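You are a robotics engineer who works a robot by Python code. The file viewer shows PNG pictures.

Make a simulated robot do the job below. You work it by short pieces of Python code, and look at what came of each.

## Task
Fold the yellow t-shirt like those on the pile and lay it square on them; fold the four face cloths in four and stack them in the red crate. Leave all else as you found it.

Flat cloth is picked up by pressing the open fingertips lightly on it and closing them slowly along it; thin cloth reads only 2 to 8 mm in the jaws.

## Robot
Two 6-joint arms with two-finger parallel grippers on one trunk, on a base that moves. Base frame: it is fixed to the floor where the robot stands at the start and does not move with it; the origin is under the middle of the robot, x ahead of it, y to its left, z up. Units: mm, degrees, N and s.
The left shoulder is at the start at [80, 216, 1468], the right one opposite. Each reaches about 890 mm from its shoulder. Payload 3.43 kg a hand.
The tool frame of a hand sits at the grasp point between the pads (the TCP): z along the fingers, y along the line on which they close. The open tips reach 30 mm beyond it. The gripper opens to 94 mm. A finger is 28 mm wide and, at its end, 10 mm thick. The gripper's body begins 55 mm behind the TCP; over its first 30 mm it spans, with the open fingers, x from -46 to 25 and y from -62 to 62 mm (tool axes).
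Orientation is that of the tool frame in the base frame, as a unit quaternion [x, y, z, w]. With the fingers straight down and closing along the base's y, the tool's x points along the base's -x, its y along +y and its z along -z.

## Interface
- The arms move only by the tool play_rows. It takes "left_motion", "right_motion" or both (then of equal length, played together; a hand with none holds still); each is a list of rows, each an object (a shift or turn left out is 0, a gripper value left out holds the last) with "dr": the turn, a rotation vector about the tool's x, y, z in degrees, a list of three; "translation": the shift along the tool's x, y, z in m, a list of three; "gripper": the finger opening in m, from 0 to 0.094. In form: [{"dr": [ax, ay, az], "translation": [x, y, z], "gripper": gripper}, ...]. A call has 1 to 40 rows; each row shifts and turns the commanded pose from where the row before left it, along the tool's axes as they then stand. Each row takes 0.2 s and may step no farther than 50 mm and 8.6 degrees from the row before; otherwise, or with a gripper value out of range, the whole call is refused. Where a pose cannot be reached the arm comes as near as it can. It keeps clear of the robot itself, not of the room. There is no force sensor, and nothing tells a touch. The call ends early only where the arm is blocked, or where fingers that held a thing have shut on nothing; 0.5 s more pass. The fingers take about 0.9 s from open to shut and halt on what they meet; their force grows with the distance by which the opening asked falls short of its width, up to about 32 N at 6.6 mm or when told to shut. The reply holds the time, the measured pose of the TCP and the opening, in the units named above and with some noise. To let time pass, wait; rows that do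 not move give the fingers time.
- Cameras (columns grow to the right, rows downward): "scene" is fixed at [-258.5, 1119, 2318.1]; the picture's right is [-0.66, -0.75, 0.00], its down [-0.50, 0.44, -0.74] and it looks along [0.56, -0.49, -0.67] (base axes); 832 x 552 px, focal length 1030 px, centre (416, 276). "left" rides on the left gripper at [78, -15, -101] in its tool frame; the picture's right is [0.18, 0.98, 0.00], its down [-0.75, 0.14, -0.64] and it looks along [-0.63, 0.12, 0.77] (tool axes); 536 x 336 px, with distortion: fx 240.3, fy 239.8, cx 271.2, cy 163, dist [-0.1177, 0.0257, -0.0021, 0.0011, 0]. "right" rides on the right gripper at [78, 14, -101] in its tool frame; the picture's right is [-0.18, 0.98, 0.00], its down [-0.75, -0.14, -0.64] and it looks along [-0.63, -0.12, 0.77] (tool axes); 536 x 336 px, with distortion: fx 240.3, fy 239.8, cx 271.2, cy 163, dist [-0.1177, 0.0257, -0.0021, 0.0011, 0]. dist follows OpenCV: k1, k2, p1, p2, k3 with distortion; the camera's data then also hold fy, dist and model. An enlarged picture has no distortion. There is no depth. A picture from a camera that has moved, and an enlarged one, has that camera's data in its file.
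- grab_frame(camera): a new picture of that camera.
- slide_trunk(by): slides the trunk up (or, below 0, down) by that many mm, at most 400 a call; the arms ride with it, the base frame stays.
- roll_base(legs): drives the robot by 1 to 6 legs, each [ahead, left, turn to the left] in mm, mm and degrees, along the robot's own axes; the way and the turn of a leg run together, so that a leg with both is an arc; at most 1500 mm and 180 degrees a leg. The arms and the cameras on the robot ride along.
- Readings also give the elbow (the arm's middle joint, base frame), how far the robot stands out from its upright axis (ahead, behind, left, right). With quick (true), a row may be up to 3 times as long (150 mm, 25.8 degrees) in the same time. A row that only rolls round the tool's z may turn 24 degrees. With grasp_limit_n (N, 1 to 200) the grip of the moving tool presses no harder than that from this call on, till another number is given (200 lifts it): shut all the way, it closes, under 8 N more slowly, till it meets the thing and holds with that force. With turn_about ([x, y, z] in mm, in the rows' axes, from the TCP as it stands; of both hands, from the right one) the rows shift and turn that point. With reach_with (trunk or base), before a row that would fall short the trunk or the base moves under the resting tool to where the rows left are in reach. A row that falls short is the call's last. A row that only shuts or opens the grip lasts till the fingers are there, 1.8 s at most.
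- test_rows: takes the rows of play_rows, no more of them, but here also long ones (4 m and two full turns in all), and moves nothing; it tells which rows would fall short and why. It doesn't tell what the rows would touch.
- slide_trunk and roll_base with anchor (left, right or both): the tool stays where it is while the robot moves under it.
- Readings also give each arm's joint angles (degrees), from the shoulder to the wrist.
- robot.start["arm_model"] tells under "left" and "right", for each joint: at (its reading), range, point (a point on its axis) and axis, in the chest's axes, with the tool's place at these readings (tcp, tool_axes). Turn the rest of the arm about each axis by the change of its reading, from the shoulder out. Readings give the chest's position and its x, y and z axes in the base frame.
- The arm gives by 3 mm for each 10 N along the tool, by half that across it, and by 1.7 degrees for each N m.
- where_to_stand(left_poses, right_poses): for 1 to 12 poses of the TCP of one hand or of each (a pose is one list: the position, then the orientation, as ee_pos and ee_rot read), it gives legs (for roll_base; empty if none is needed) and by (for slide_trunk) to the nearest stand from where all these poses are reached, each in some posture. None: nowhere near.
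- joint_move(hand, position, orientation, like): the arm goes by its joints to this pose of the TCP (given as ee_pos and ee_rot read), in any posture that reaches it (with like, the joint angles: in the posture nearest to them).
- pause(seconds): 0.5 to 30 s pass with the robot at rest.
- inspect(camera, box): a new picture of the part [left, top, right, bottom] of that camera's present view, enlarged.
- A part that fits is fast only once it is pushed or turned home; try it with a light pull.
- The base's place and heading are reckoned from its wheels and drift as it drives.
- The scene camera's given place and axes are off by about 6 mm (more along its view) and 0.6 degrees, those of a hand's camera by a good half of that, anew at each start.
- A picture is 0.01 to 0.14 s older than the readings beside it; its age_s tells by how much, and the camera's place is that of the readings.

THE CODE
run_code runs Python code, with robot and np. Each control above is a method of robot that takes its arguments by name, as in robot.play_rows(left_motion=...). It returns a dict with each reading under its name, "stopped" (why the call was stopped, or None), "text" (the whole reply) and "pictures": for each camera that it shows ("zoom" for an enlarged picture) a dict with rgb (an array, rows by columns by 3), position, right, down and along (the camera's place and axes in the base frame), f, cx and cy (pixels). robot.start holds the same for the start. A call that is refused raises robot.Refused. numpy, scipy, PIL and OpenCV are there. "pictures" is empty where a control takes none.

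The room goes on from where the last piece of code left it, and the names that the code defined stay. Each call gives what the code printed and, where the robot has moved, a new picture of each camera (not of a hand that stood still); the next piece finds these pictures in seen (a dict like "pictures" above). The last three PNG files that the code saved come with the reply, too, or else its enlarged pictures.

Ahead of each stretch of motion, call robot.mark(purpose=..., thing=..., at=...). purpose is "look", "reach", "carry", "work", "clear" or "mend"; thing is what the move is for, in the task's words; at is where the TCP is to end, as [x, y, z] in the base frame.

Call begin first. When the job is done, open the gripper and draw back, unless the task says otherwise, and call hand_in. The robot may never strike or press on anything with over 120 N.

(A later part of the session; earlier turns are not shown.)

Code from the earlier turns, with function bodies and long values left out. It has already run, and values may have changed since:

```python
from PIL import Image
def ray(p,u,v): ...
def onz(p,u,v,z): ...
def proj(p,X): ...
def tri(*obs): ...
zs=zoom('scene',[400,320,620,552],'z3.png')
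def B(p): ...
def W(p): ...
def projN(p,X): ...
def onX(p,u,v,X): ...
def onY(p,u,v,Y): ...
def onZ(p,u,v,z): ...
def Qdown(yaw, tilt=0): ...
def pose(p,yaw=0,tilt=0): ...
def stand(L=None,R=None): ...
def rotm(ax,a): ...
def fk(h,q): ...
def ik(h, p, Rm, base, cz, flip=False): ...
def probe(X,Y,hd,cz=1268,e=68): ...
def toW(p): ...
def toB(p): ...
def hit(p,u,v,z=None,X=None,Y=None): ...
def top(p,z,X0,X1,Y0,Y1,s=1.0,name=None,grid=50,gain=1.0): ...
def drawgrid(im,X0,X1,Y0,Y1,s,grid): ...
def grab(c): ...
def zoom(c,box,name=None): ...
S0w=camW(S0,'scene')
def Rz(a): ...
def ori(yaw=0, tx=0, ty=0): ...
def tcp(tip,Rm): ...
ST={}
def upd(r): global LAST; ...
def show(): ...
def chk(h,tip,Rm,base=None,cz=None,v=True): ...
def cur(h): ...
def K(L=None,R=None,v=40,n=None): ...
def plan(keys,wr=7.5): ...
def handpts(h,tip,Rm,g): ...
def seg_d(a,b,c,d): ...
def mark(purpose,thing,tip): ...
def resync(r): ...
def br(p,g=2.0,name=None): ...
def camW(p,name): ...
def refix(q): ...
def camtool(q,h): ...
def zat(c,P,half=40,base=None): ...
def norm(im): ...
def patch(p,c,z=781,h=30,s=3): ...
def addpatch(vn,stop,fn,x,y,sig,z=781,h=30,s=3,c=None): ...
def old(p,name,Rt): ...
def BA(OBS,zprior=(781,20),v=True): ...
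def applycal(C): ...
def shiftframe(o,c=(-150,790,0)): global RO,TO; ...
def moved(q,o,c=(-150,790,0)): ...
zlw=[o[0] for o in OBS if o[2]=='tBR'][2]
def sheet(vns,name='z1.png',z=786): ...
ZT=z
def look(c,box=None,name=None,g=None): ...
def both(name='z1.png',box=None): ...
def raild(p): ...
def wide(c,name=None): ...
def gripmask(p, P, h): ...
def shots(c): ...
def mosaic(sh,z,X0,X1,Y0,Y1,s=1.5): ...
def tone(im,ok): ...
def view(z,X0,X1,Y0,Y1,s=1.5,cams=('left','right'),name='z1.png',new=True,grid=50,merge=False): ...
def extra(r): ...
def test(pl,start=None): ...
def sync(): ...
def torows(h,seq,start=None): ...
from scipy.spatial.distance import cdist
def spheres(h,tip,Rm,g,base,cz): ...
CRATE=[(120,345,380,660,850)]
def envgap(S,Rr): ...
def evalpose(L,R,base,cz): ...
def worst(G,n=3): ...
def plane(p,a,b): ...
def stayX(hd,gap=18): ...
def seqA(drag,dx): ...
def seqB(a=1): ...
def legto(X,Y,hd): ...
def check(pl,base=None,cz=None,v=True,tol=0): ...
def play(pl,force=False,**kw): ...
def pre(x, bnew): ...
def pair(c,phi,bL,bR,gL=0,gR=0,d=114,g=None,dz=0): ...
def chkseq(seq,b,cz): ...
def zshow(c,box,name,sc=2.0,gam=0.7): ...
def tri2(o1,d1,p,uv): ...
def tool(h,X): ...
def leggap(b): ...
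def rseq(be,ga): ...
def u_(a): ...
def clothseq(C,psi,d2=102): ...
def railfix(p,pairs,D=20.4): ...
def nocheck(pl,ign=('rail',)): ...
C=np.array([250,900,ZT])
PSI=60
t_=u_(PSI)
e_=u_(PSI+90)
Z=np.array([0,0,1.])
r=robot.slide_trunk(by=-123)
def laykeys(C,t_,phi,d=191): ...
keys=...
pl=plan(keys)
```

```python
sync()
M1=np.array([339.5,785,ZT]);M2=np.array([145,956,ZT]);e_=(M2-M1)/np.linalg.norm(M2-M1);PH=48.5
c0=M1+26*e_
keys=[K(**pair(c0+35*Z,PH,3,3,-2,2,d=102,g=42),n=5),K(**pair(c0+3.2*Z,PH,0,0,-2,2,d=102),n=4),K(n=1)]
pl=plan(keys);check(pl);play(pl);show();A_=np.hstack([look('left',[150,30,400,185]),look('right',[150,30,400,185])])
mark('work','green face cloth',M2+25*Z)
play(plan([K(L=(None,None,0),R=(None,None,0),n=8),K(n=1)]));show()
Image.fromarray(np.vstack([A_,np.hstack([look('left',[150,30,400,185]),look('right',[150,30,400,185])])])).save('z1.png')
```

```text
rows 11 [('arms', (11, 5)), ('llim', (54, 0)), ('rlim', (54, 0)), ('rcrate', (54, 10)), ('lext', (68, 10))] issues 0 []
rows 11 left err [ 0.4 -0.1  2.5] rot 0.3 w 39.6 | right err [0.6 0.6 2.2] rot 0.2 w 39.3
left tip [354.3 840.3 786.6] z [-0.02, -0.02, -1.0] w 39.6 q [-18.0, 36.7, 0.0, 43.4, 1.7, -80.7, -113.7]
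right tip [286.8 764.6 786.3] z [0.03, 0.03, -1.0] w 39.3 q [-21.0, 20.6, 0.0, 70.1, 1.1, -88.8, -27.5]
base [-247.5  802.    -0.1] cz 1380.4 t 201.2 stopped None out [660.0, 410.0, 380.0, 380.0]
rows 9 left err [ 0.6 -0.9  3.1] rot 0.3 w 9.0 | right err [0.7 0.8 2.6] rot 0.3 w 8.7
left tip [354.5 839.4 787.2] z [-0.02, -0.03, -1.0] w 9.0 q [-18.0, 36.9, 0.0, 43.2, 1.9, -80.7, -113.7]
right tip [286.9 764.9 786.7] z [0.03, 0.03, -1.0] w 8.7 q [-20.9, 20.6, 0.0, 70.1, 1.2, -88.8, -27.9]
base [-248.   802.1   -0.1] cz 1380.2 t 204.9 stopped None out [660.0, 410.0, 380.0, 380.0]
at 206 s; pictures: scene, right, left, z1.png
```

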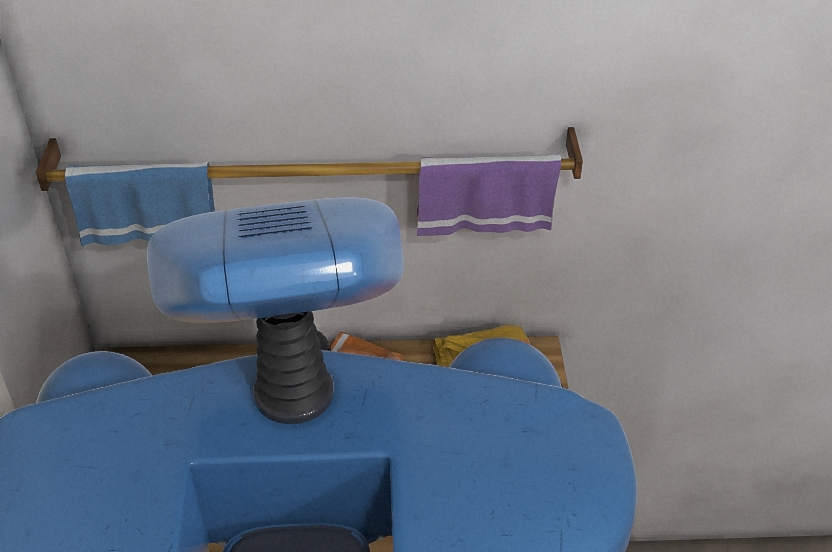

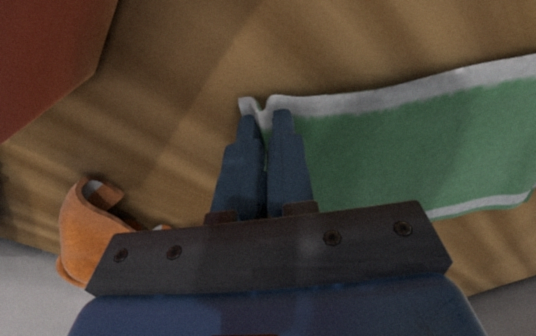

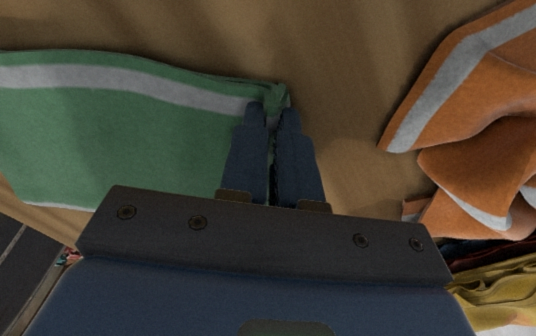

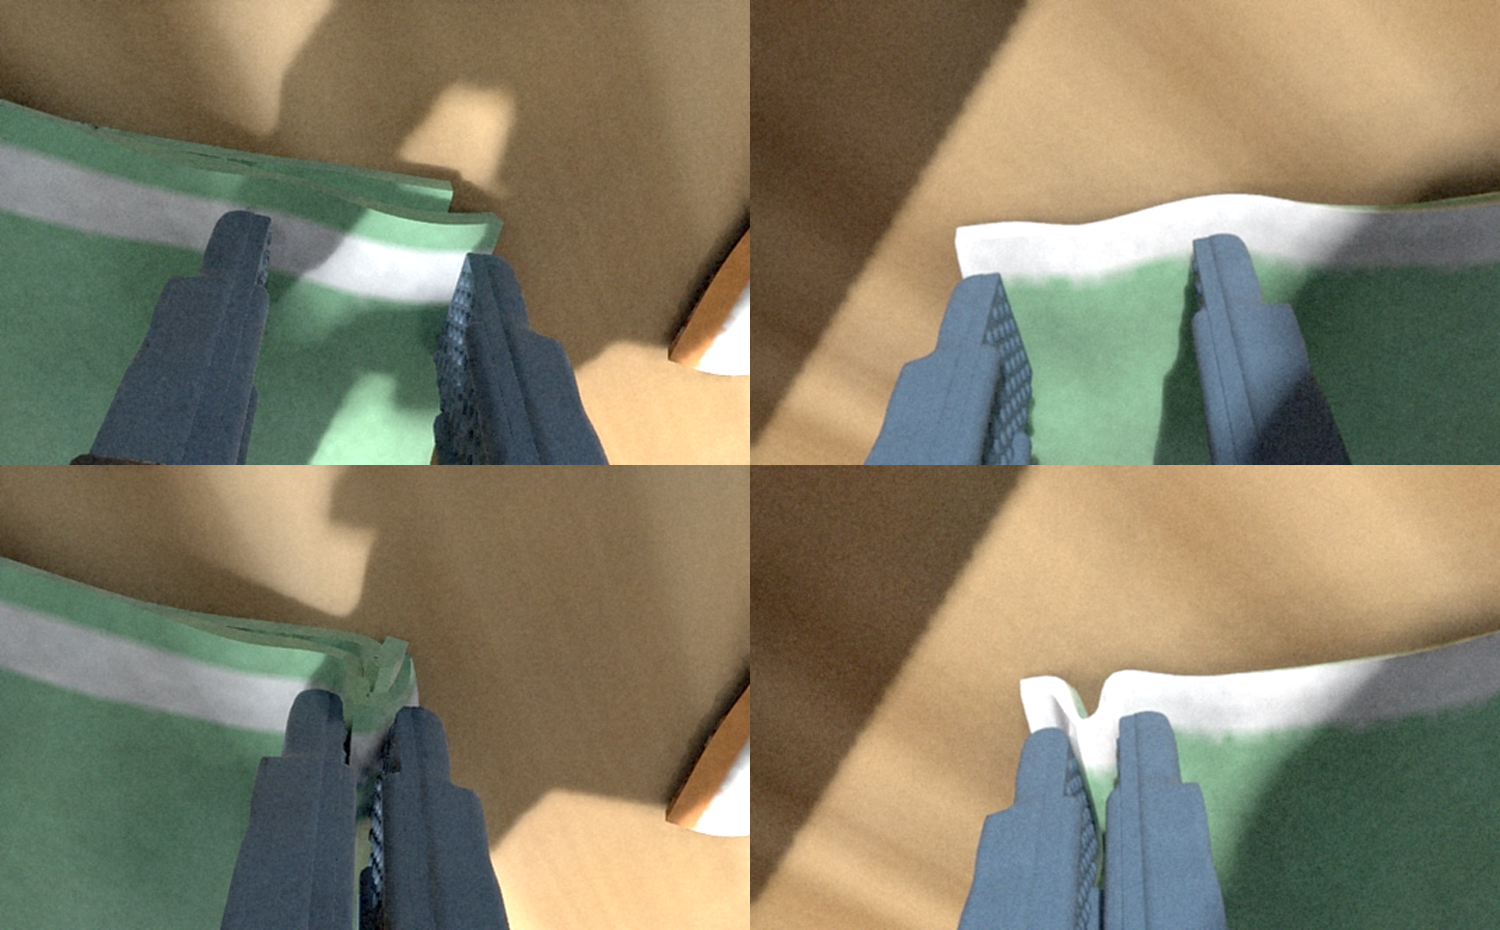

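```python
def foldkeys(M1,e_,PH,PH2,s1,d=102,zend=26):
    sm=(26+s1)/2
    return [K(**pair(M1+62*e_+42*Z,PH,8,8,-2,2,d=d),n=3),K(**pair(M1+sm*e_+(sm-26)*0.92*Z,(PH+PH2)/2,22,22,-2,2,d=d),n=3),K(**pair(M1+(s1-38)*e_+60*Z,PH2,34,34,-2,2,d=d),n=3),K(**pair(M1+s1*e_+zend*Z,PH2,44,44,-2,2,d=d),n=3)]
pl=plan(foldkeys(M1,e_,PH,53,194));check(pl);play(pl);show()
view(ZT+6,70,330,790,1050,2.6,grid=20);both('z2.png',[60,0,480,260])
```

```text
rows 12 [('arms', (3, 11)), ('rbody', (21, 11)), ('lbody', (29, 11)), ('ltable', (47, 11)), ('rtable', (47, 11))] issues 0 []
Traceback (most recent call last):
  File "code87", line 5, in <module>
    pl=plan(foldkeys(M1,e_,PH,53,194));check(pl);play(pl);show()
                                                 ~~~~^^^^
  File "code38", line 34, in play
    if 'fall short' in t['text']: raise RuntimeError(t['text'])
                                  ^^^^^^^^^^^^^^^^^^^^^^^^^^^^^
RuntimeError: right hand would fall short: row 11, 12 (row 11: the arm would meet the robot's body; short by 18.0 mm and 3.0 degrees; no clear posture reaches the last pose from here; it does with the base 0.0 mm ahead and 100.0 to the left; it does with the tool turned by [15.0, 4.0, 0.0] degrees about the base axes; with reach_with the robot looks for a place from which the rows are in reach)
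at 206 s; pictures: scene
```

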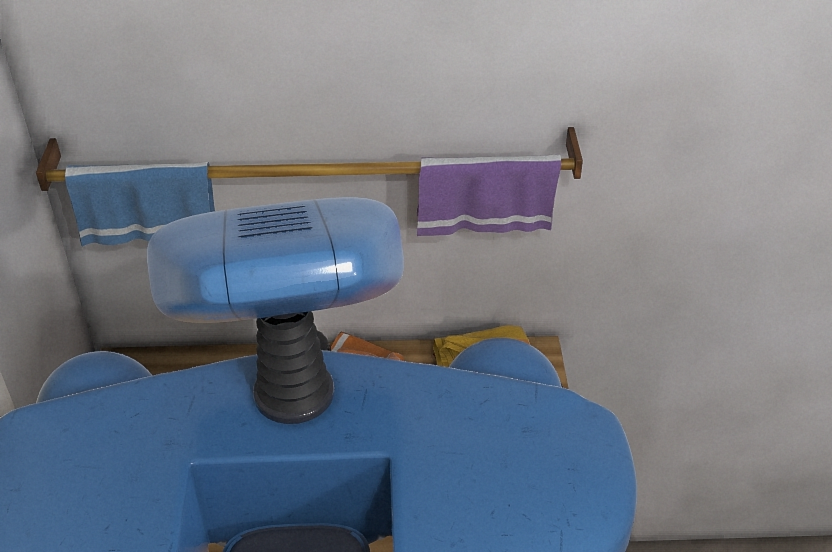

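```python
def inbase(P,b=None):
    b=b or ST['base'];return Rz(-b[2])@(np.array(P)-[b[0],b[1],0])
for i in (8,9,10,11):
    tip,Rm,g=pl['right'][i];q,el,w=ik('right',tcp(tip,Rm),Rm,ST['base'],ST['cz']);print(i,inbase(el),inbase(w),np.round(q))
def tst(pl):
    t=robot.test_rows(**{h+'_motion':torows(h,pl[h][:40]) for h in pl})['text'];return t[:150] if 'fall short' in t else 'ok'
def foldkeys(M1,e_,PH,PH2,s1,d=102,zend=26,bL=44,bR=44):
    sm=(26+s1)/2
    return [K(**pair(M1+62*e_+42*Z,PH,8,8,-2,2,d=d),n=3),K(**pair(M1+sm*e_+(sm-26)*0.92*Z,(PH+PH2)/2,bL/2,bR/2,-2,2,d=d),n=3),K(**pair(M1+(s1-38)*e_+60*Z,PH2,bL*.77,bR*.77,-2,2,d=d),n=3),K(**pair(M1+s1*e_+zend*Z,PH2,bL,bR,-2,2,d=d),n=3)]
for bL,bR in [(44,36),(44,30),(44,25),(40,20)]:
    pl=plan(foldkeys(M1,e_,PH,53,194,bL=bL,bR=bR));check(pl);tip,Rm,g=pl['right'][-1];q,el,w=ik('right',tcp(tip,Rm),Rm,ST['base'],ST['cz']);print(bL,bR,inbase(el),inbase(w),tst(pl))
```

```text
8 [ 138.3 -137.4 1029.4] [ 329.9  118.4 1035.6] [-53.  10.   0.  88. -34. -95.  -4.]
9 [ 134.7 -132.4 1029.9] [ 311.1  133.9 1018.5] [-56.  10.   0.  85. -37. -94.   1.]
10 [ 132.4 -125.6 1031.3] [293.1 148.7 998.4] [-60.  11.   0.  80. -41. -93.   5.]
11 [ 131.3 -116.2 1033.7] [276.1 162.8 975.8] [-63.  12.   0.  74. -44. -92.  10.]
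rows 12 [('arms', (11, 4)), ('rbody', (23, 11)), ('lbody', (29, 11)), ('ltable', (47, 11)), ('rlim', (48, 5))] issues 0 []
44 36 [ 133.4 -125.5 1031.4] [296.  147.5 996.9] right hand would fall short: row 12 (row 12: the arm would meet the robot's body; short by 17.0 mm and 2.0 degrees; no clear posture reaches the last 
rows 12 [('arms', (11, 11)), ('rbody', (26, 11)), ('lbody', (29, 11)), ('rlim', (45, 5)), ('ltable', (47, 11))] issues 0 []
44 30 [ 136.  -130.8 1030.5] [ 312.4  135.  1010.3] ok
rows 12 [('arms', (11, 11)), ('lbody', (29, 11)), ('rbody', (29, 11)), ('rlim', (43, 5)), ('ltable', (47, 11))] issues 0 []
44 25 [ 138.9 -134.3 1030.2] [ 326.9  124.  1019.7] ok
rows 12 [('arms', (11, 10)), ('lbody', (31, 11)), ('rbody', (32, 11)), ('rlim', (41, 5)), ('ltable', (55, 11))] issues 0 []
40 20 [ 142.4 -137.2 1030.1] [ 341.9  112.5 1027.6] ok
at 206 s; pictures: scene
```

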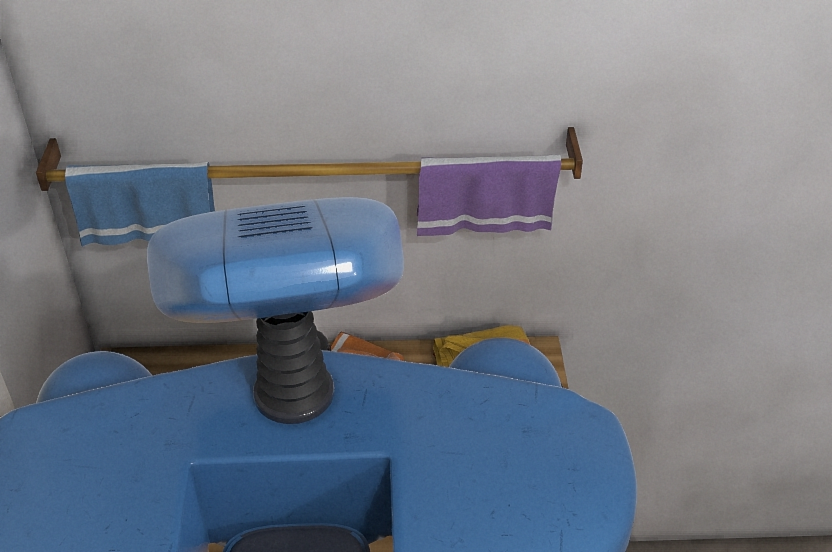

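```python
_ev0=evalpose
def evalpose(L,R,base,cz):
    G=_ev0(L,R,base,cz)
    for h,x in (('left',L),('right',R)):
        r=ik(h,tcp(x[0],x[1]),x[1],base,cz)
        if r is None: continue
        el,w=inbase(r[1],base),inbase(r[2],base);g=1e9
        for s in (1,-1):
            a=np.array([227,111*s,291.]);b=np.array([73,45*s,cz])
            ln=a+np.linspace(0,1,60)[:,None]*(b-a)
            g=min(g,cdist([el],ln).min()-58,cdist(el+np.linspace(.3,1,6)[:,None]*(w-el),ln).min()-48)
        G[h[0]+'stay']=g
    return G
pl=plan(foldkeys(M1,e_,PH,53,194,bL=42,bR=29));check(pl);play(pl);show()
view(ZT+6,70,330,790,1050,2.6,grid=20);both('z2.png',[60,0,480,260])
```

```text
rows 12 [('rstay', (9, 11)), ('arms', (11, 3)), ('rbody', (27, 11)), ('lbody', (29, 6)), ('rlim', (45, 5))] issues 0 []
rows 12 left err [-0.7  0.   0.3] rot 0.4 w 7.8 | right err [-0.1  0.8  0.3] rot 0.2 w 8.1
left tip [223.9 954.  807.2] z [0.52, -0.42, -0.74] w 7.8 q [7.6, -13.3, 0.0, 103.2, 33.4, -62.6, -142.7]
right tip [163.  873.2 807.1] z [0.4, -0.26, -0.88] w 8.1 q [-56.1, 10.2, 0.0, 83.3, -28.9, -92.6, 1.4]
base [-246.7  802.5   -0.1] cz 1380.2 t 208.9 stopped None out [490.0, 410.0, 380.0, 380.0]
at 209 s; pictures: scene, right, left, z1.png, z2.png
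```

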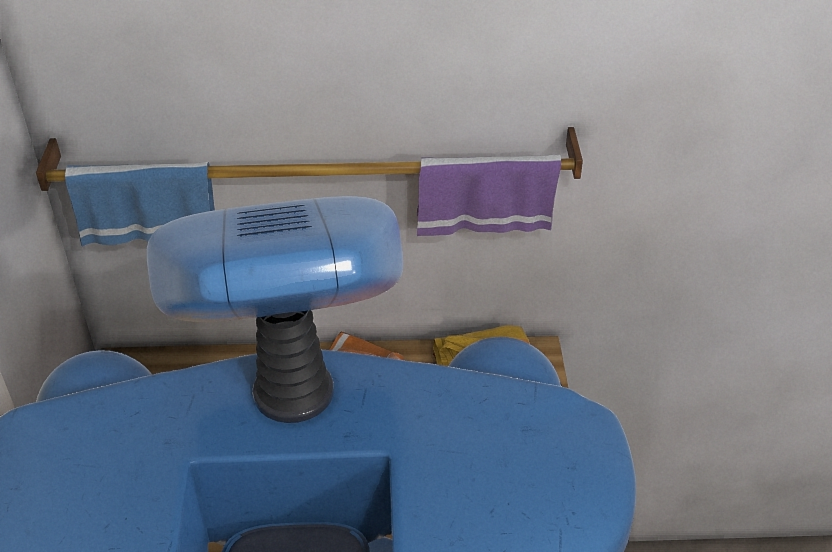

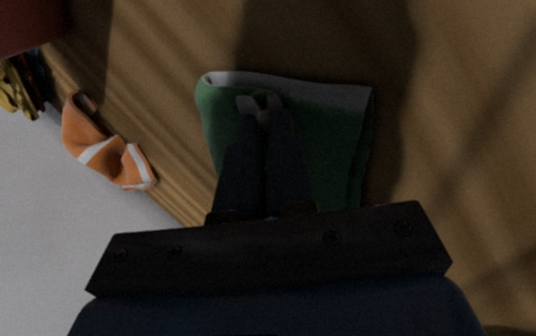

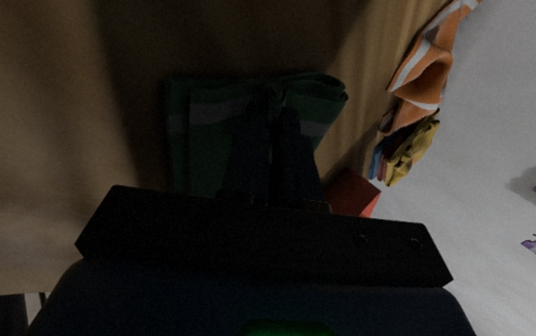

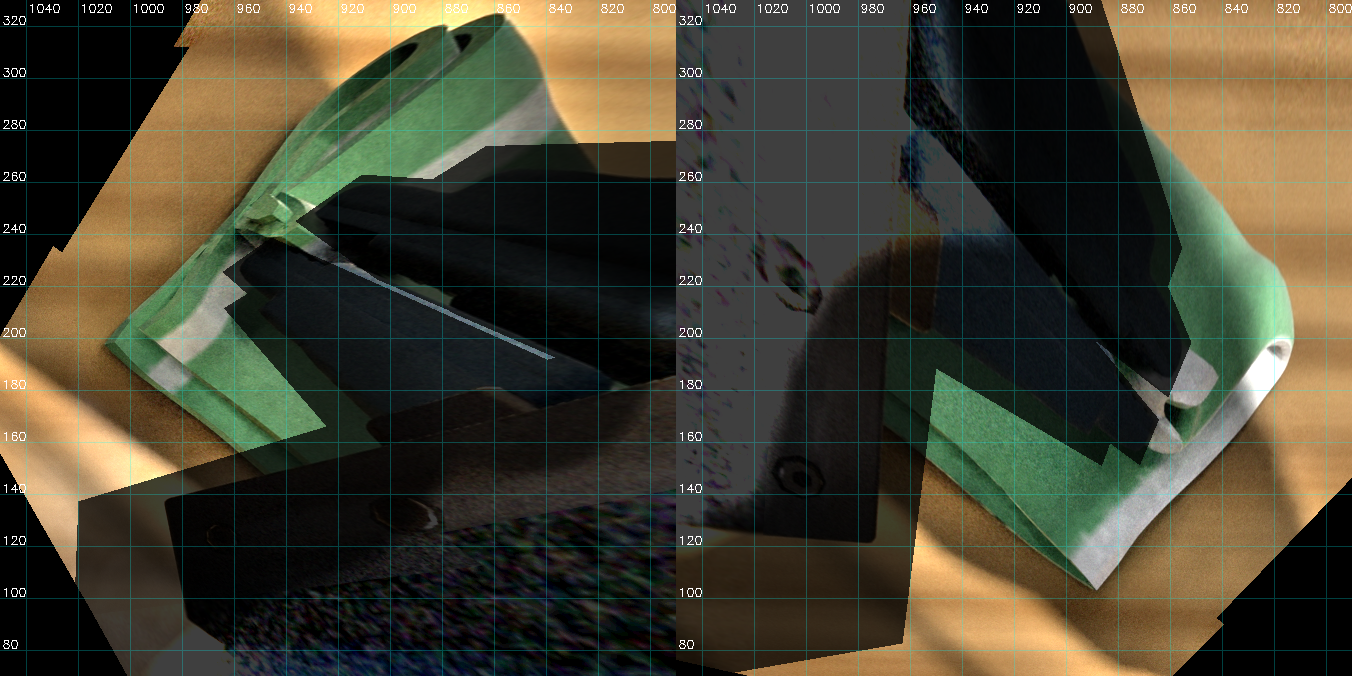

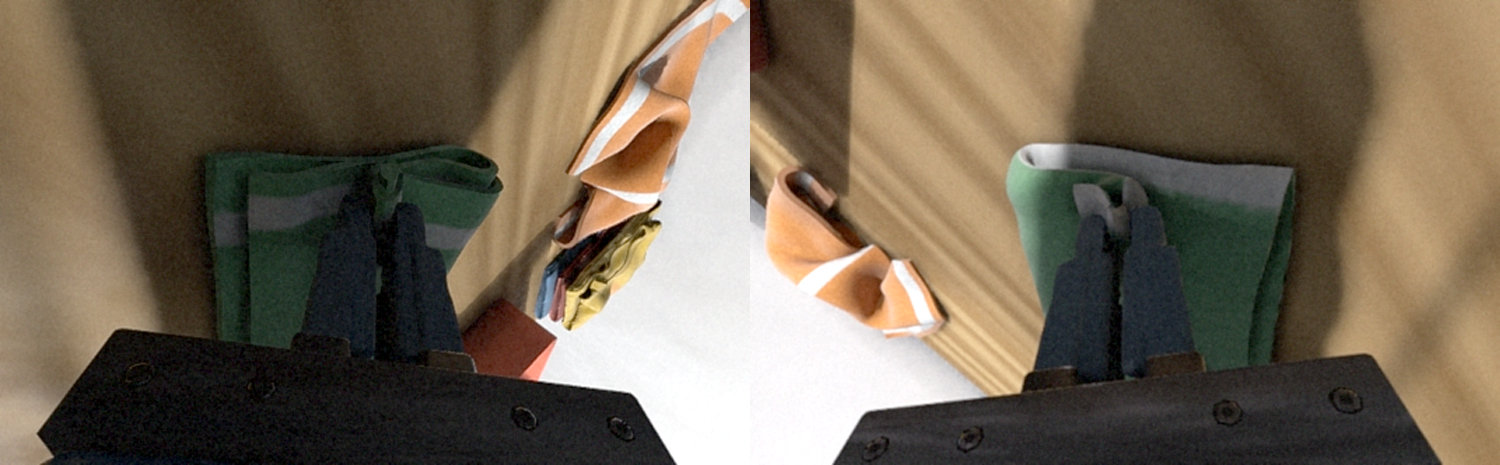

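```python
n_=u_(53);c1=M1+199*e_-2*n_
keys=[K(**pair(c1+24*Z,53,42,27,-2,2,d=102),n=1),K(L=(None,None,24),R=(None,None,24),n=1),K(n=2),K(**pair(c1+32*e_+25*Z,53,38,18,-2,2,d=102),n=3),K(**pair(c1+40*e_+70*Z,53,28,10,-4,4,d=110),n=2)]
pl=plan(keys);check(pl);play(pl)
mark('reach','green face cloth',[165,850,ZT+20])
keys=[K(L=([260,1060,ZT+170],ori(-90,18),60),R=([165,800,ZT+130],ori(0,18,22),50),n=7)]
pl=plan(keys);check(pl);play(pl);show()
view(ZT+10,70,350,780,1060,2.5,grid=20)
```

```text
rows 9 [('arms', (9, 5)), ('rstay', (10, 5)), ('lbody', (23, 6)), ('rbody', (25, 0)), ('rlim', (39, 8))] issues 0 []
rows 9 left err [-0.8 -0.2 -0.9] rot 0.6 w 24.0 | right err [-0.1  0.1 -0.5] rot 0.4 w 24.0
rows 9 [('rbody', (7, 3)), ('llim', (24, 8)), ('rstay', (26, 0)), ('lbody', (31, 0)), ('arms', (39, 0))] issues 0 []
rows 9 left err [-0.8 -0.7 -0.2] rot 0.2 w 60.0 | right err [ 0.1  0.2 -0.5] rot 0.2 w 50.4
left tip [ 259.3 1059.3  950.7] z [0.31, -0.0, -0.95] w 60.0 q [6.7, 5.7, 0.0, 119.1, 2.1, -106.7, -95.6]
right tip [165.  800.3 910.4] z [0.3, 0.37, -0.88] w 50.4 q [-26.0, -7.9, 0.0, 122.9, 11.6, -88.9, 28.5]
base [-246.4  802.3   -0.1] cz 1380.2 t 214.0 stopped None out [540.0, 410.0, 380.0, 380.0]
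at 214 s; pictures: scene, right, left, z1.png
```

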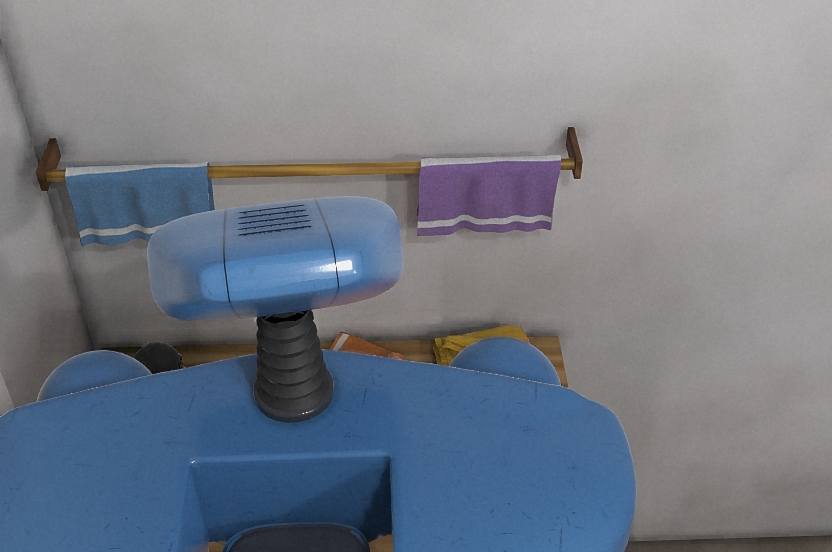

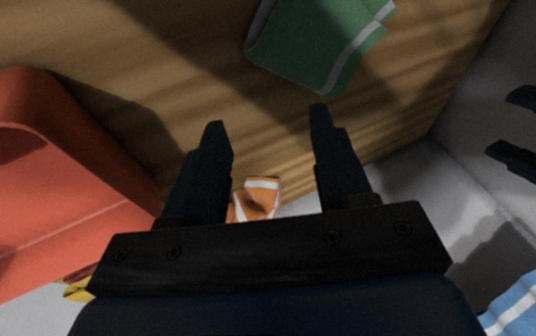

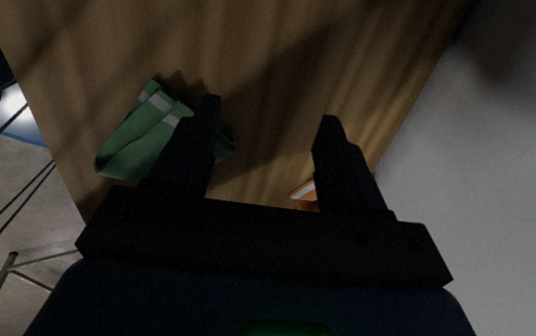

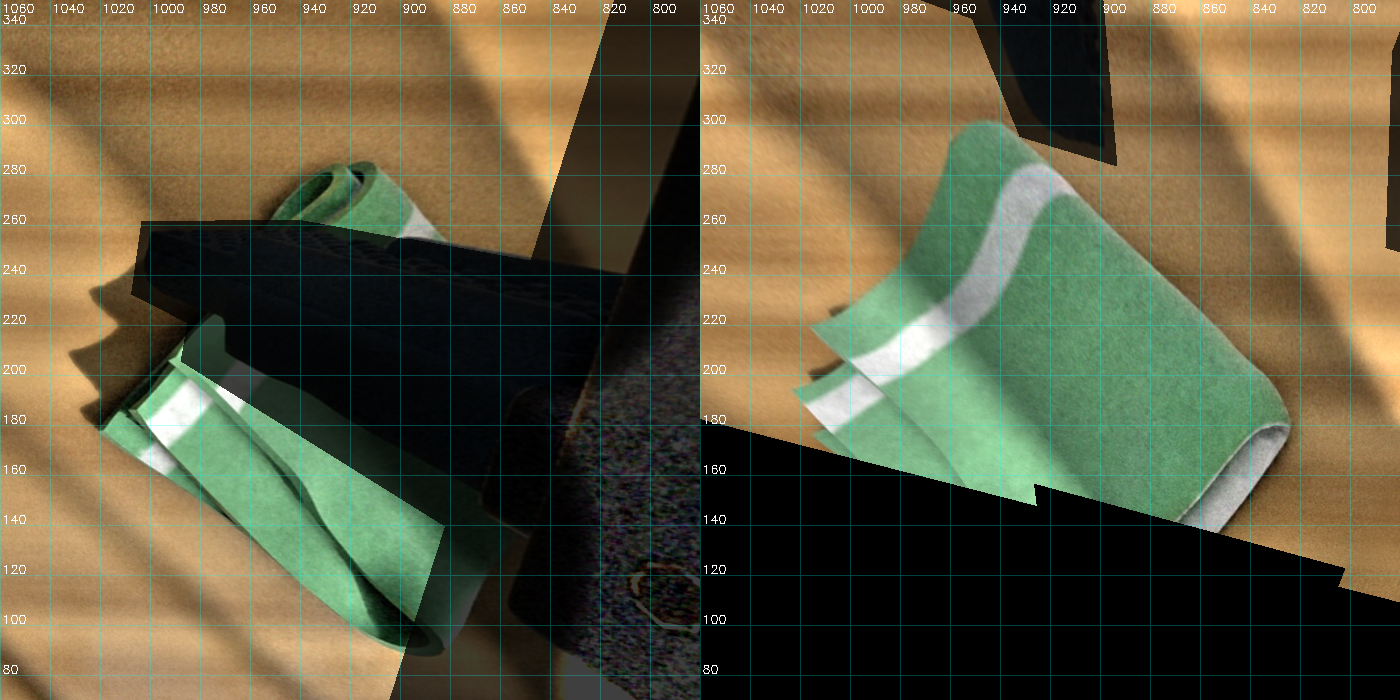

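```python
def onehand(h,tip,dirn,be,g=None,ga=0,flip=False):
    # fingers lean by be toward direction dirn; jaws close in that vertical plane; camera to the left (flip: right) of dirn
    t=be*u_(dirn)+ga*u_(dirn+90)
    return (np.array(tip,float),ori(dirn+(90 if flip else -90),t[0],t[1]),g)
b=ST['base'];cz=ST['cz']
for nm,tip,dr in (('fold',[224,882,ZT+24],133),('spine',[140,868,ZT+24],52)):
    for be in (30,40,50):
        print(nm,be,worst(evalpose(cur('left'),onehand('right',tip,dr,be,40),b,cz),3))
print('crate from scene: rim',[hit(refix(S0w),*uv,z=850) for uv in [(414,422),(414,510),(573,505),(530,418)]])
zsw=old(zs,'scene',np.eye(3))
X,e=tri((zsw,197,455),(refix(zlw),403,222));print('rim corner',X,e)
print([hit(zsw,*uv,z=X[2]) for uv in [(186,300),(193,440),(260,461),(520,451),(567,430),(300,235)]])
print('foot',[hit(zsw,*uv,z=ZT) for uv in [(215,519),(545,510)]])
```

```text
fold 30 [('llim', 24), ('lbody', 44), ('rlim', 63)]
fold 40 [('llim', 24), ('lbody', 44), ('rtable', 53)]
fold 50 [('rreach', -99), ('llim', 24), ('lbody', 44)]
spine 30 [('llim', 24), ('rstay', 39), ('lbody', 44)]
spine 40 [('llim', 24), ('rstay', 41), ('lbody', 44)]
spine 50 [('llim', 24), ('rtable', 35), ('rstay', 44)]
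crate from scene: rim [array([332.7, 661.9, 850. ]), array([137.9, 669.3, 850. ]), array([136.8, 396.2, 850. ]), array([333.3, 446.3, 850. ])]
rim corner [136.  662.5 848.4] [0.2, 0.2]
[array([277.6, 665.2, 848.4]), array([149.3, 664.9, 848.4]), array([129.2, 617.6, 848.4]), array([130. , 430.2, 848.4]), array([146.7, 393.7, 848.4]), array([338.2, 573.8, 848.4])]
foot [array([127.4, 649.8, 780.9]), array([125.1, 406.6, 780.9])]
at 214 s; pictures: none, as the robot has not moved
```

```python
CRATE[0]=(129,339,392,666,849)
def clamp_pose(edge,dirn,be,w,zpress=0.5,flip=False,h='right'):
    # lower pad tip at `edge` (xy), the rounded back of that finger on the table
    a=np.radians(be);hp=10*np.sin(a)-5*(np.sin(a)+np.cos(a)-1)
    tip=np.array([edge[0],edge[1],ZT+hp-zpress])+w/2*(np.cos(a)*u_(dirn)+np.sin(a)*Z)
    return onehand(h,tip,dirn,be,w,flip=flip)
sync()
DIR=53;x=clamp_pose(np.array([133,860,0])-8*u_(DIR),DIR,30,50,zpress=-4)
keys=[K(R=(x[0]+40*Z-10*u_(DIR),x[1],50)),K(R=x,n=3)]
pl=plan(keys);check(pl);play(pl);show()
view(ZT+6,60,260,790,990,3,grid=20,cams=('right',));qa=zshow('right',[130,10,410,184],'z2.png',1.6)
```

```text
rows 8 [('rstay', (39, 7)), ('rbody', (45, 0)), ('rtable', (66, 7)), ('rlim', (78, 0)), ('rcrate', (95, 7))] issues 0 []
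rows 8 right err [ 0.3  0.4 -0.1] rot 0.3 w 50.4
left tip [ 259.6 1059.2  950.4] z [0.31, -0.0, -0.95] w 60.0 q [6.7, 5.7, 0.0, 119.1, 2.2, -106.7, -95.7]
right tip [141.4 871.4 800.4] z [0.3, 0.4, -0.87] w 50.4 q [-38.7, -8.1, 0.0, 102.6, 8.0, -65.6, 73.9]
base [-246.   802.3   -0.1] cz 1380.2 t 216.0 stopped None out [540.0, 410.0, 380.0, 380.0]
at 216 s; pictures: scene, right, z1.png, z2.png
```

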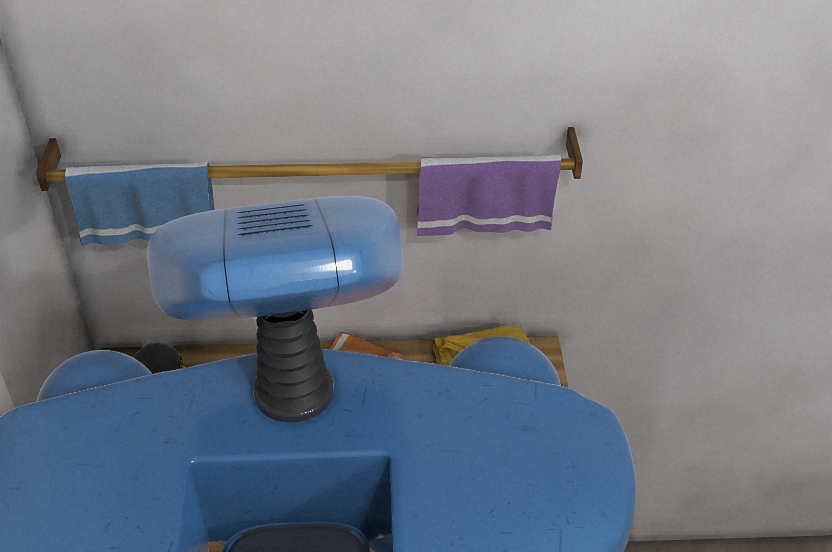

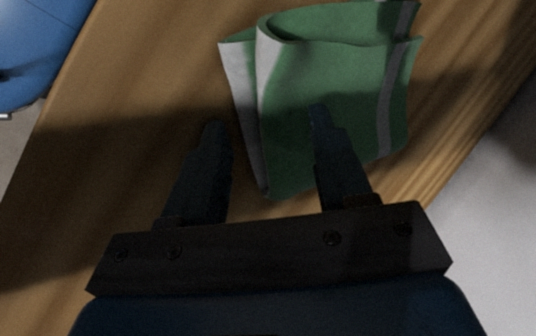

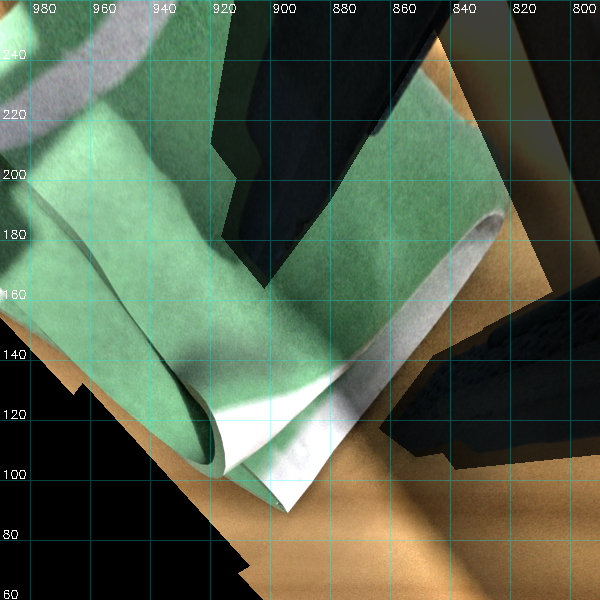

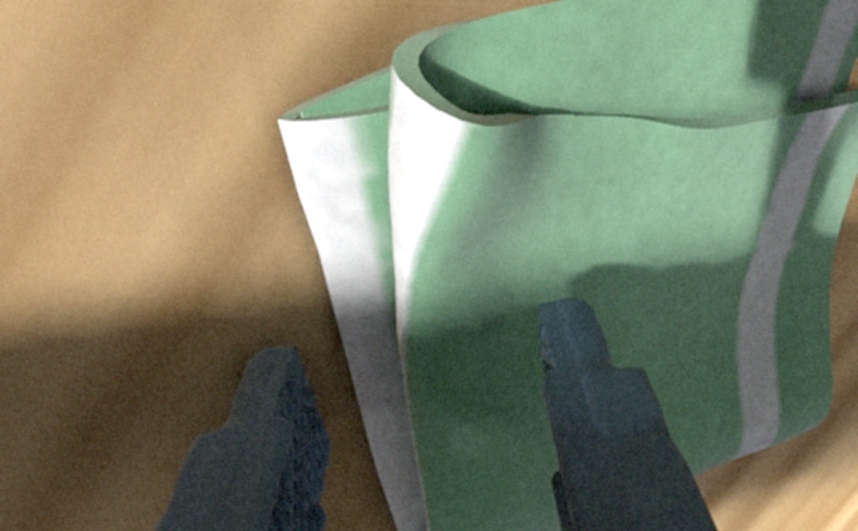

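```python
x=clamp_pose(np.array([137,862,0])+2*u_(DIR),DIR,30,50,zpress=0.3)
play(plan([K(R=(x[0]-10*u_(DIR),x[1],None),n=2),K(R=(x[0],x[1],None),n=2)]))
A_=look('right',[130,10,410,184])
mark('carry','green face cloth',[234,500,ZT+22])
play(plan([K(R=(x[0]+2*u_(DIR)-5*Z,None,0),n=7),K(n=1)]));show()
B_=look('right',[130,10,410,184])
play(plan([K(R=(x[0]+30*u_(DIR)+45*Z,None,None),n=3)]));show()
Image.fromarray(np.vstack([np.hstack([A_,B_]),np.hstack([look('right',[130,10,410,184]),look('left',[40,40,320,214])])])).save('z1.png')
```

```text
rows 4 right err [ 0.  -0.9  1.5] rot 0.5 w 50.7
rows 8 right err [-0.2  0.4  0.9] rot 0.1 w 9.0
left tip [ 259.6 1059.5  950.6] z [0.31, -0.0, -0.95] w 60.0 q [6.8, 5.7, 0.0, 119.0, 2.2, -106.7, -95.7]
right tip [152.2 882.9 792.1] z [0.3, 0.4, -0.87] w 9.0 q [-39.2, -5.7, 0.0, 98.6, 7.7, -63.8, 74.4]
base [-246.5  802.1   -0.1] cz 1380.2 t 221.1 stopped None out [540.0, 410.0, 380.0, 380.0]
rows 3 right err [-0.1 -0.2 -0.3] rot 0.2 w 8.7
left tip [ 260.  1059.6  950.5] z [0.31, -0.0, -0.95] w 60.0 q [6.8, 5.7, 0.0, 119.1, 2.2, -106.7, -95.7]
right tip [169.1 904.6 840.9] z [0.3, 0.4, -0.87] w 8.7 q [-40.3, -1.3, 0.0, 102.9, 6.7, -72.5, 76.7]
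base [-246.   802.3   -0.1] cz 1380.1 t 222.2 stopped None out [540.0, 410.0, 380.0, 380.0]
at 222 s; pictures: scene, right, z1.png
```

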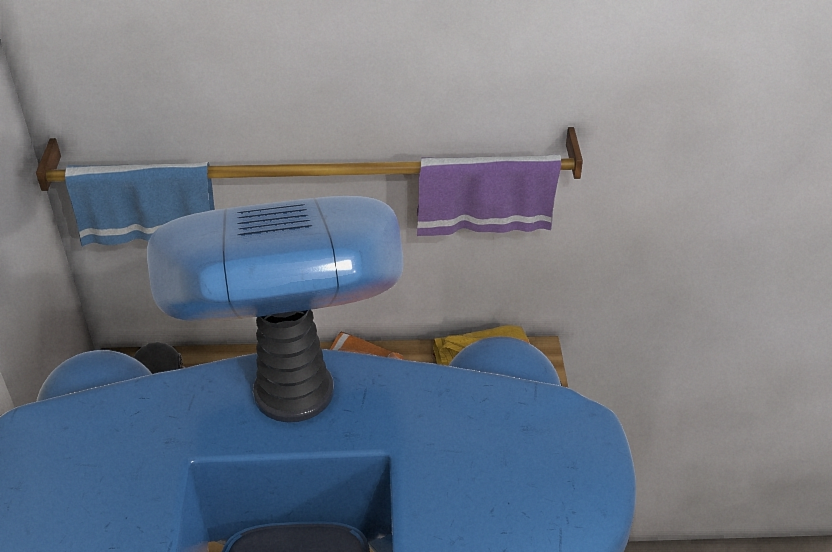

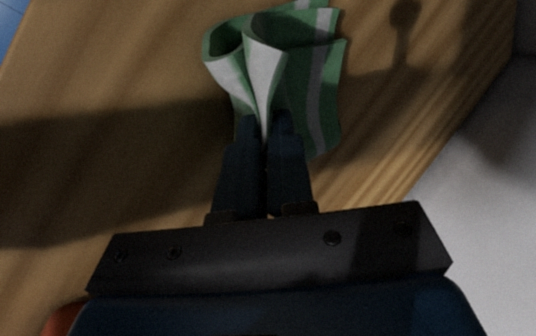

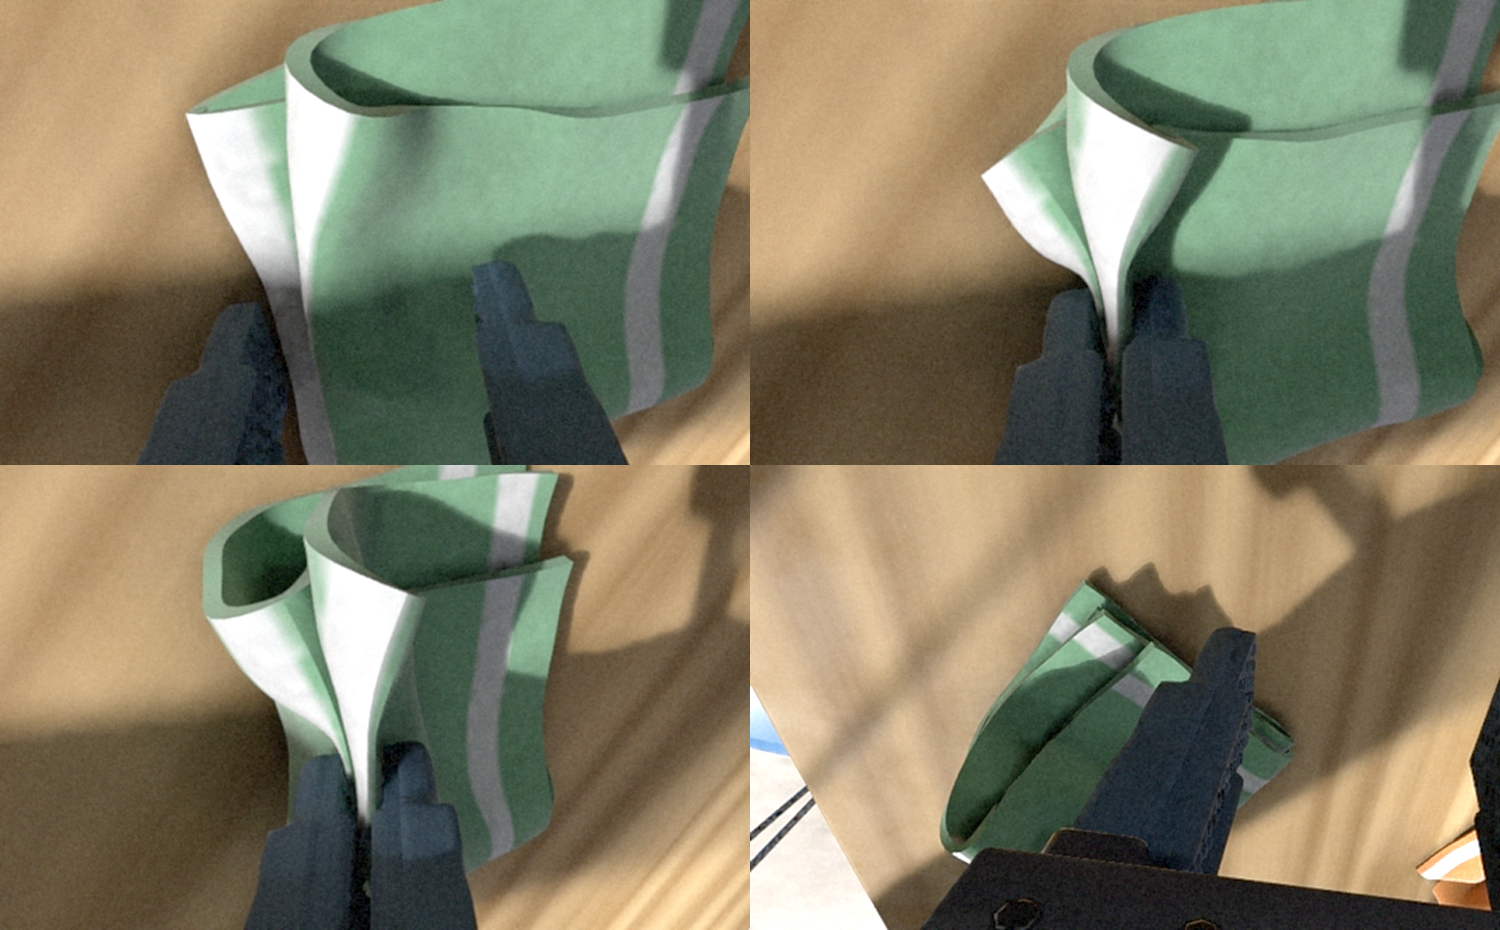

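```python
def oh(tip,dirn,be,ga=0,g=None): return onehand('right',tip,dirn,be,g,ga)
keys=[K(R=oh([205,930,915],56,36,-6),n=3),K(R=oh([235,830,1000],70,36,-18),n=4),K(R=oh([234,640,1000],90,32,-24),n=5),K(R=oh([234,600,935],90,30,-14),n=3),K(R=oh([234,570,885],90,28,-6),n=2),K(R=oh([234,520,835],90,25,0),n=3)]
pl=plan(keys);check(pl);play(pl);show()
view(ZT+12,120,350,385,675,2.6,grid=20,cams=('right',));qa=zshow('right',[60,0,480,260],'z2.png',1.6)
```

```text
rows 20 [('rbody', (6, 0)), ('rlim', (17, 16)), ('rstay', (36, 0)), ('rcrate', (50, 19)), ('arms', (68, 2))] issues 0 []
rows 20 right err [ 0.5 -0.7 -0.1] rot 0.2 w 8.1
left tip [ 260.1 1059.2  950.4] z [0.31, -0.0, -0.95] w 60.0 q [6.8, 5.7, 0.0, 119.0, 2.2, -106.7, -95.7]
right tip [234.6 519.4 835. ] z [0.0, 0.43, -0.9] w 8.1 q [22.6, 12.4, 0.0, 86.6, 24.4, -107.6, -16.9]
base [-245.8  801.7   -0.1] cz 1380.2 t 226.7 stopped None out [540.0, 410.0, 380.0, 440.0]
at 227 s; pictures: scene, right, z1.png, z2.png
```

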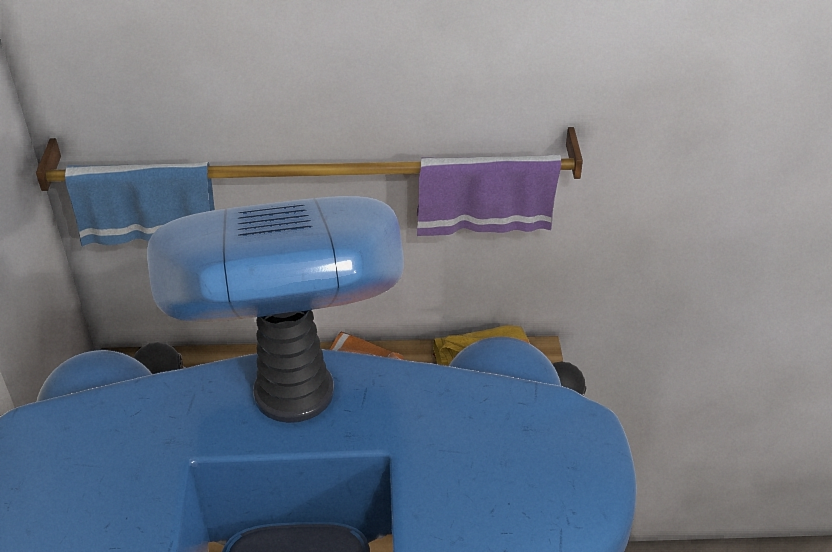

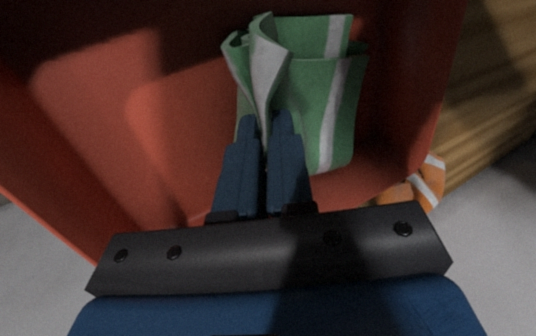

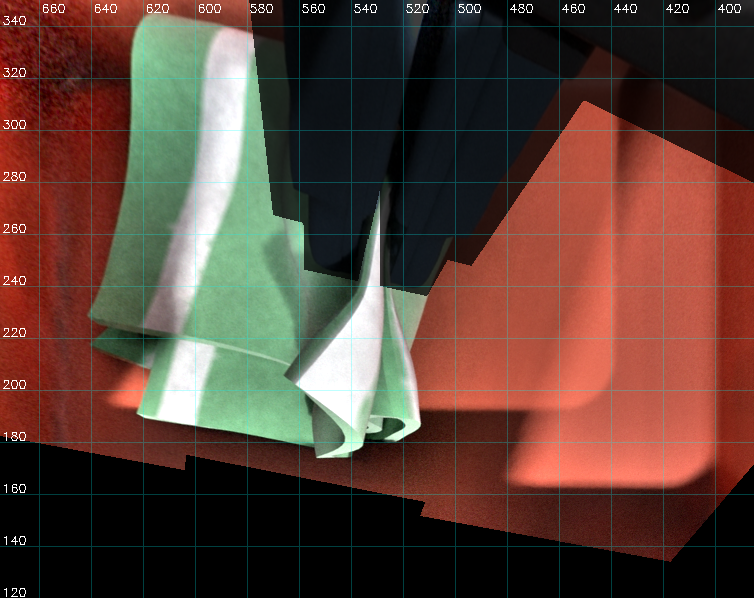

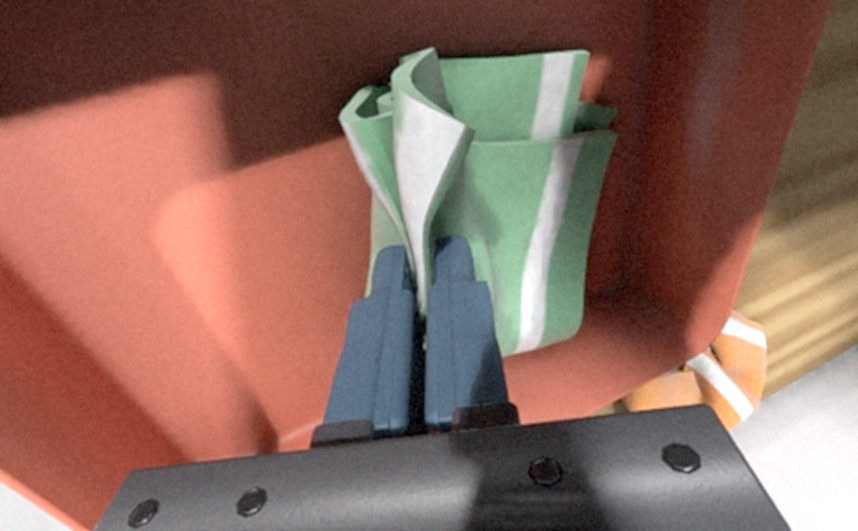

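```python
keys=[K(R=oh([232,500,808],90,25,0),n=3),K(R=(None,None,26),n=1),K(n=2)]
pl=plan(keys);check(pl);play(pl)
mark('clear','green face cloth',[260,540,980])
keys=[K(R=oh([232,486,835],90,22,0),n=2),K(R=oh([236,490,900],90,15,-8),n=2),K(R=oh([285,520,985],115,8,-20,50),n=4)]
pl=plan(keys);check(pl);play(pl);show()
view(ZT+22,120,350,385,675,2.6,grid=20,cams=('right',));qa=zshow('right',[60,0,480,260],'z2.png',1.6)
```

```text
rows 6 [('rcrate', (17, 5)), ('rlim', (28, 0)), ('rtable', (81, 5)), ('rbody', (82, 0)), ('rstay', (148, 0))] issues 0 []
rows 6 right err [0.8 0.1 0.2] rot 0.2 w 26.4
rows 8 [('rlim', (-3, 6)), ('rcrate', (25, 0)), ('rbody', (73, 3)), ('rtable', (93, 0)), ('rstay', (134, 3))] issues 3 [(5, 'rlim', -1), (6, 'rlim', -3), (7, 'rlim', -2)]
issues 3 [(5, 'rlim', -1), (6, 'rlim', -3), (7, 'rlim', -2)] [(6, 'rlim', -3), (7, 'rlim', -2)]
Traceback (most recent call last):
  File "code95", line 6, in <module>
    pl=plan(keys);check(pl);play(pl);show()
                            ~~~~^^^^
  File "code38", line 26, in play
    if not force: raise RuntimeError('plan has issues')
                  ^^^^^^^^^^^^^^^^^^^^^^^^^^^^^^^^^^^^^
RuntimeError: plan has issues
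at 229 s; pictures: scene, right
```

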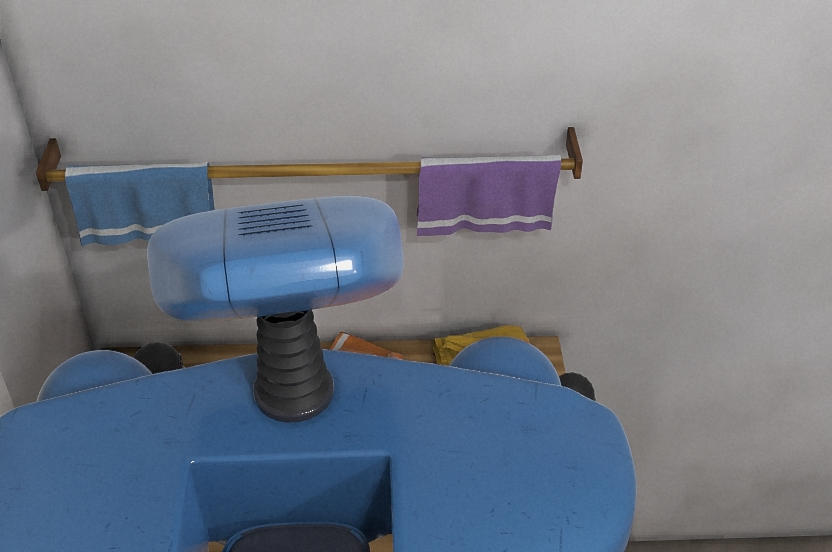

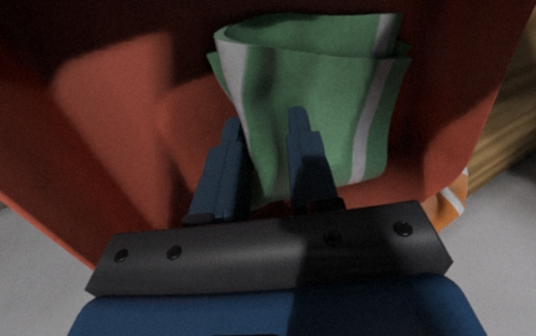

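```python
keys=[K(R=oh([232,486,835],90,22,0),n=2),K(L=([290,960,980],ori(-90,24),50),R=(np.array([240,495,900.]),ori(20,12,14),None),n=3),K(L=([310,880,1000],ori(-90,28)),R=([300,550,985],ori(80,26,2),60),n=6)]
pl=plan(keys);check(pl);play(pl);show()
view(ZT+22,120,350,385,675,2.6,grid=20,cams=('right',));qa=zshow('right',[160,0,536,233],'z2.png',1.6)
```

```text
rows 15 [('rlim', (19, 8)), ('llim', (25, 1)), ('rcrate', (29, 0)), ('lbody', (41, 2)), ('rbody', (57, 10))] issues 0 []
rows 15 left err [ 0.5  0.2 -0.3] rot 0.3 w 49.8 | right err [0.3 0.6 0.3] rot 0.3 w 60.3
left tip [310.4 880.3 999.7] z [0.47, 0.0, -0.88] w 49.8 q [-20.5, 13.7, 0.0, 115.3, -9.7, -102.5, -73.7]
right tip [300.5 550.6 985.3] z [0.44, 0.03, -0.9] w 60.3 q [6.8, 9.0, 0.0, 119.3, 5.1, -102.3, -84.7]
base [-246.4  802.1   -0.1] cz 1380.2 t 232.1 stopped None out [590.0, 410.0, 380.0, 380.0]
at 232 s; pictures: scene, right, left, z1.png, z2.png
```

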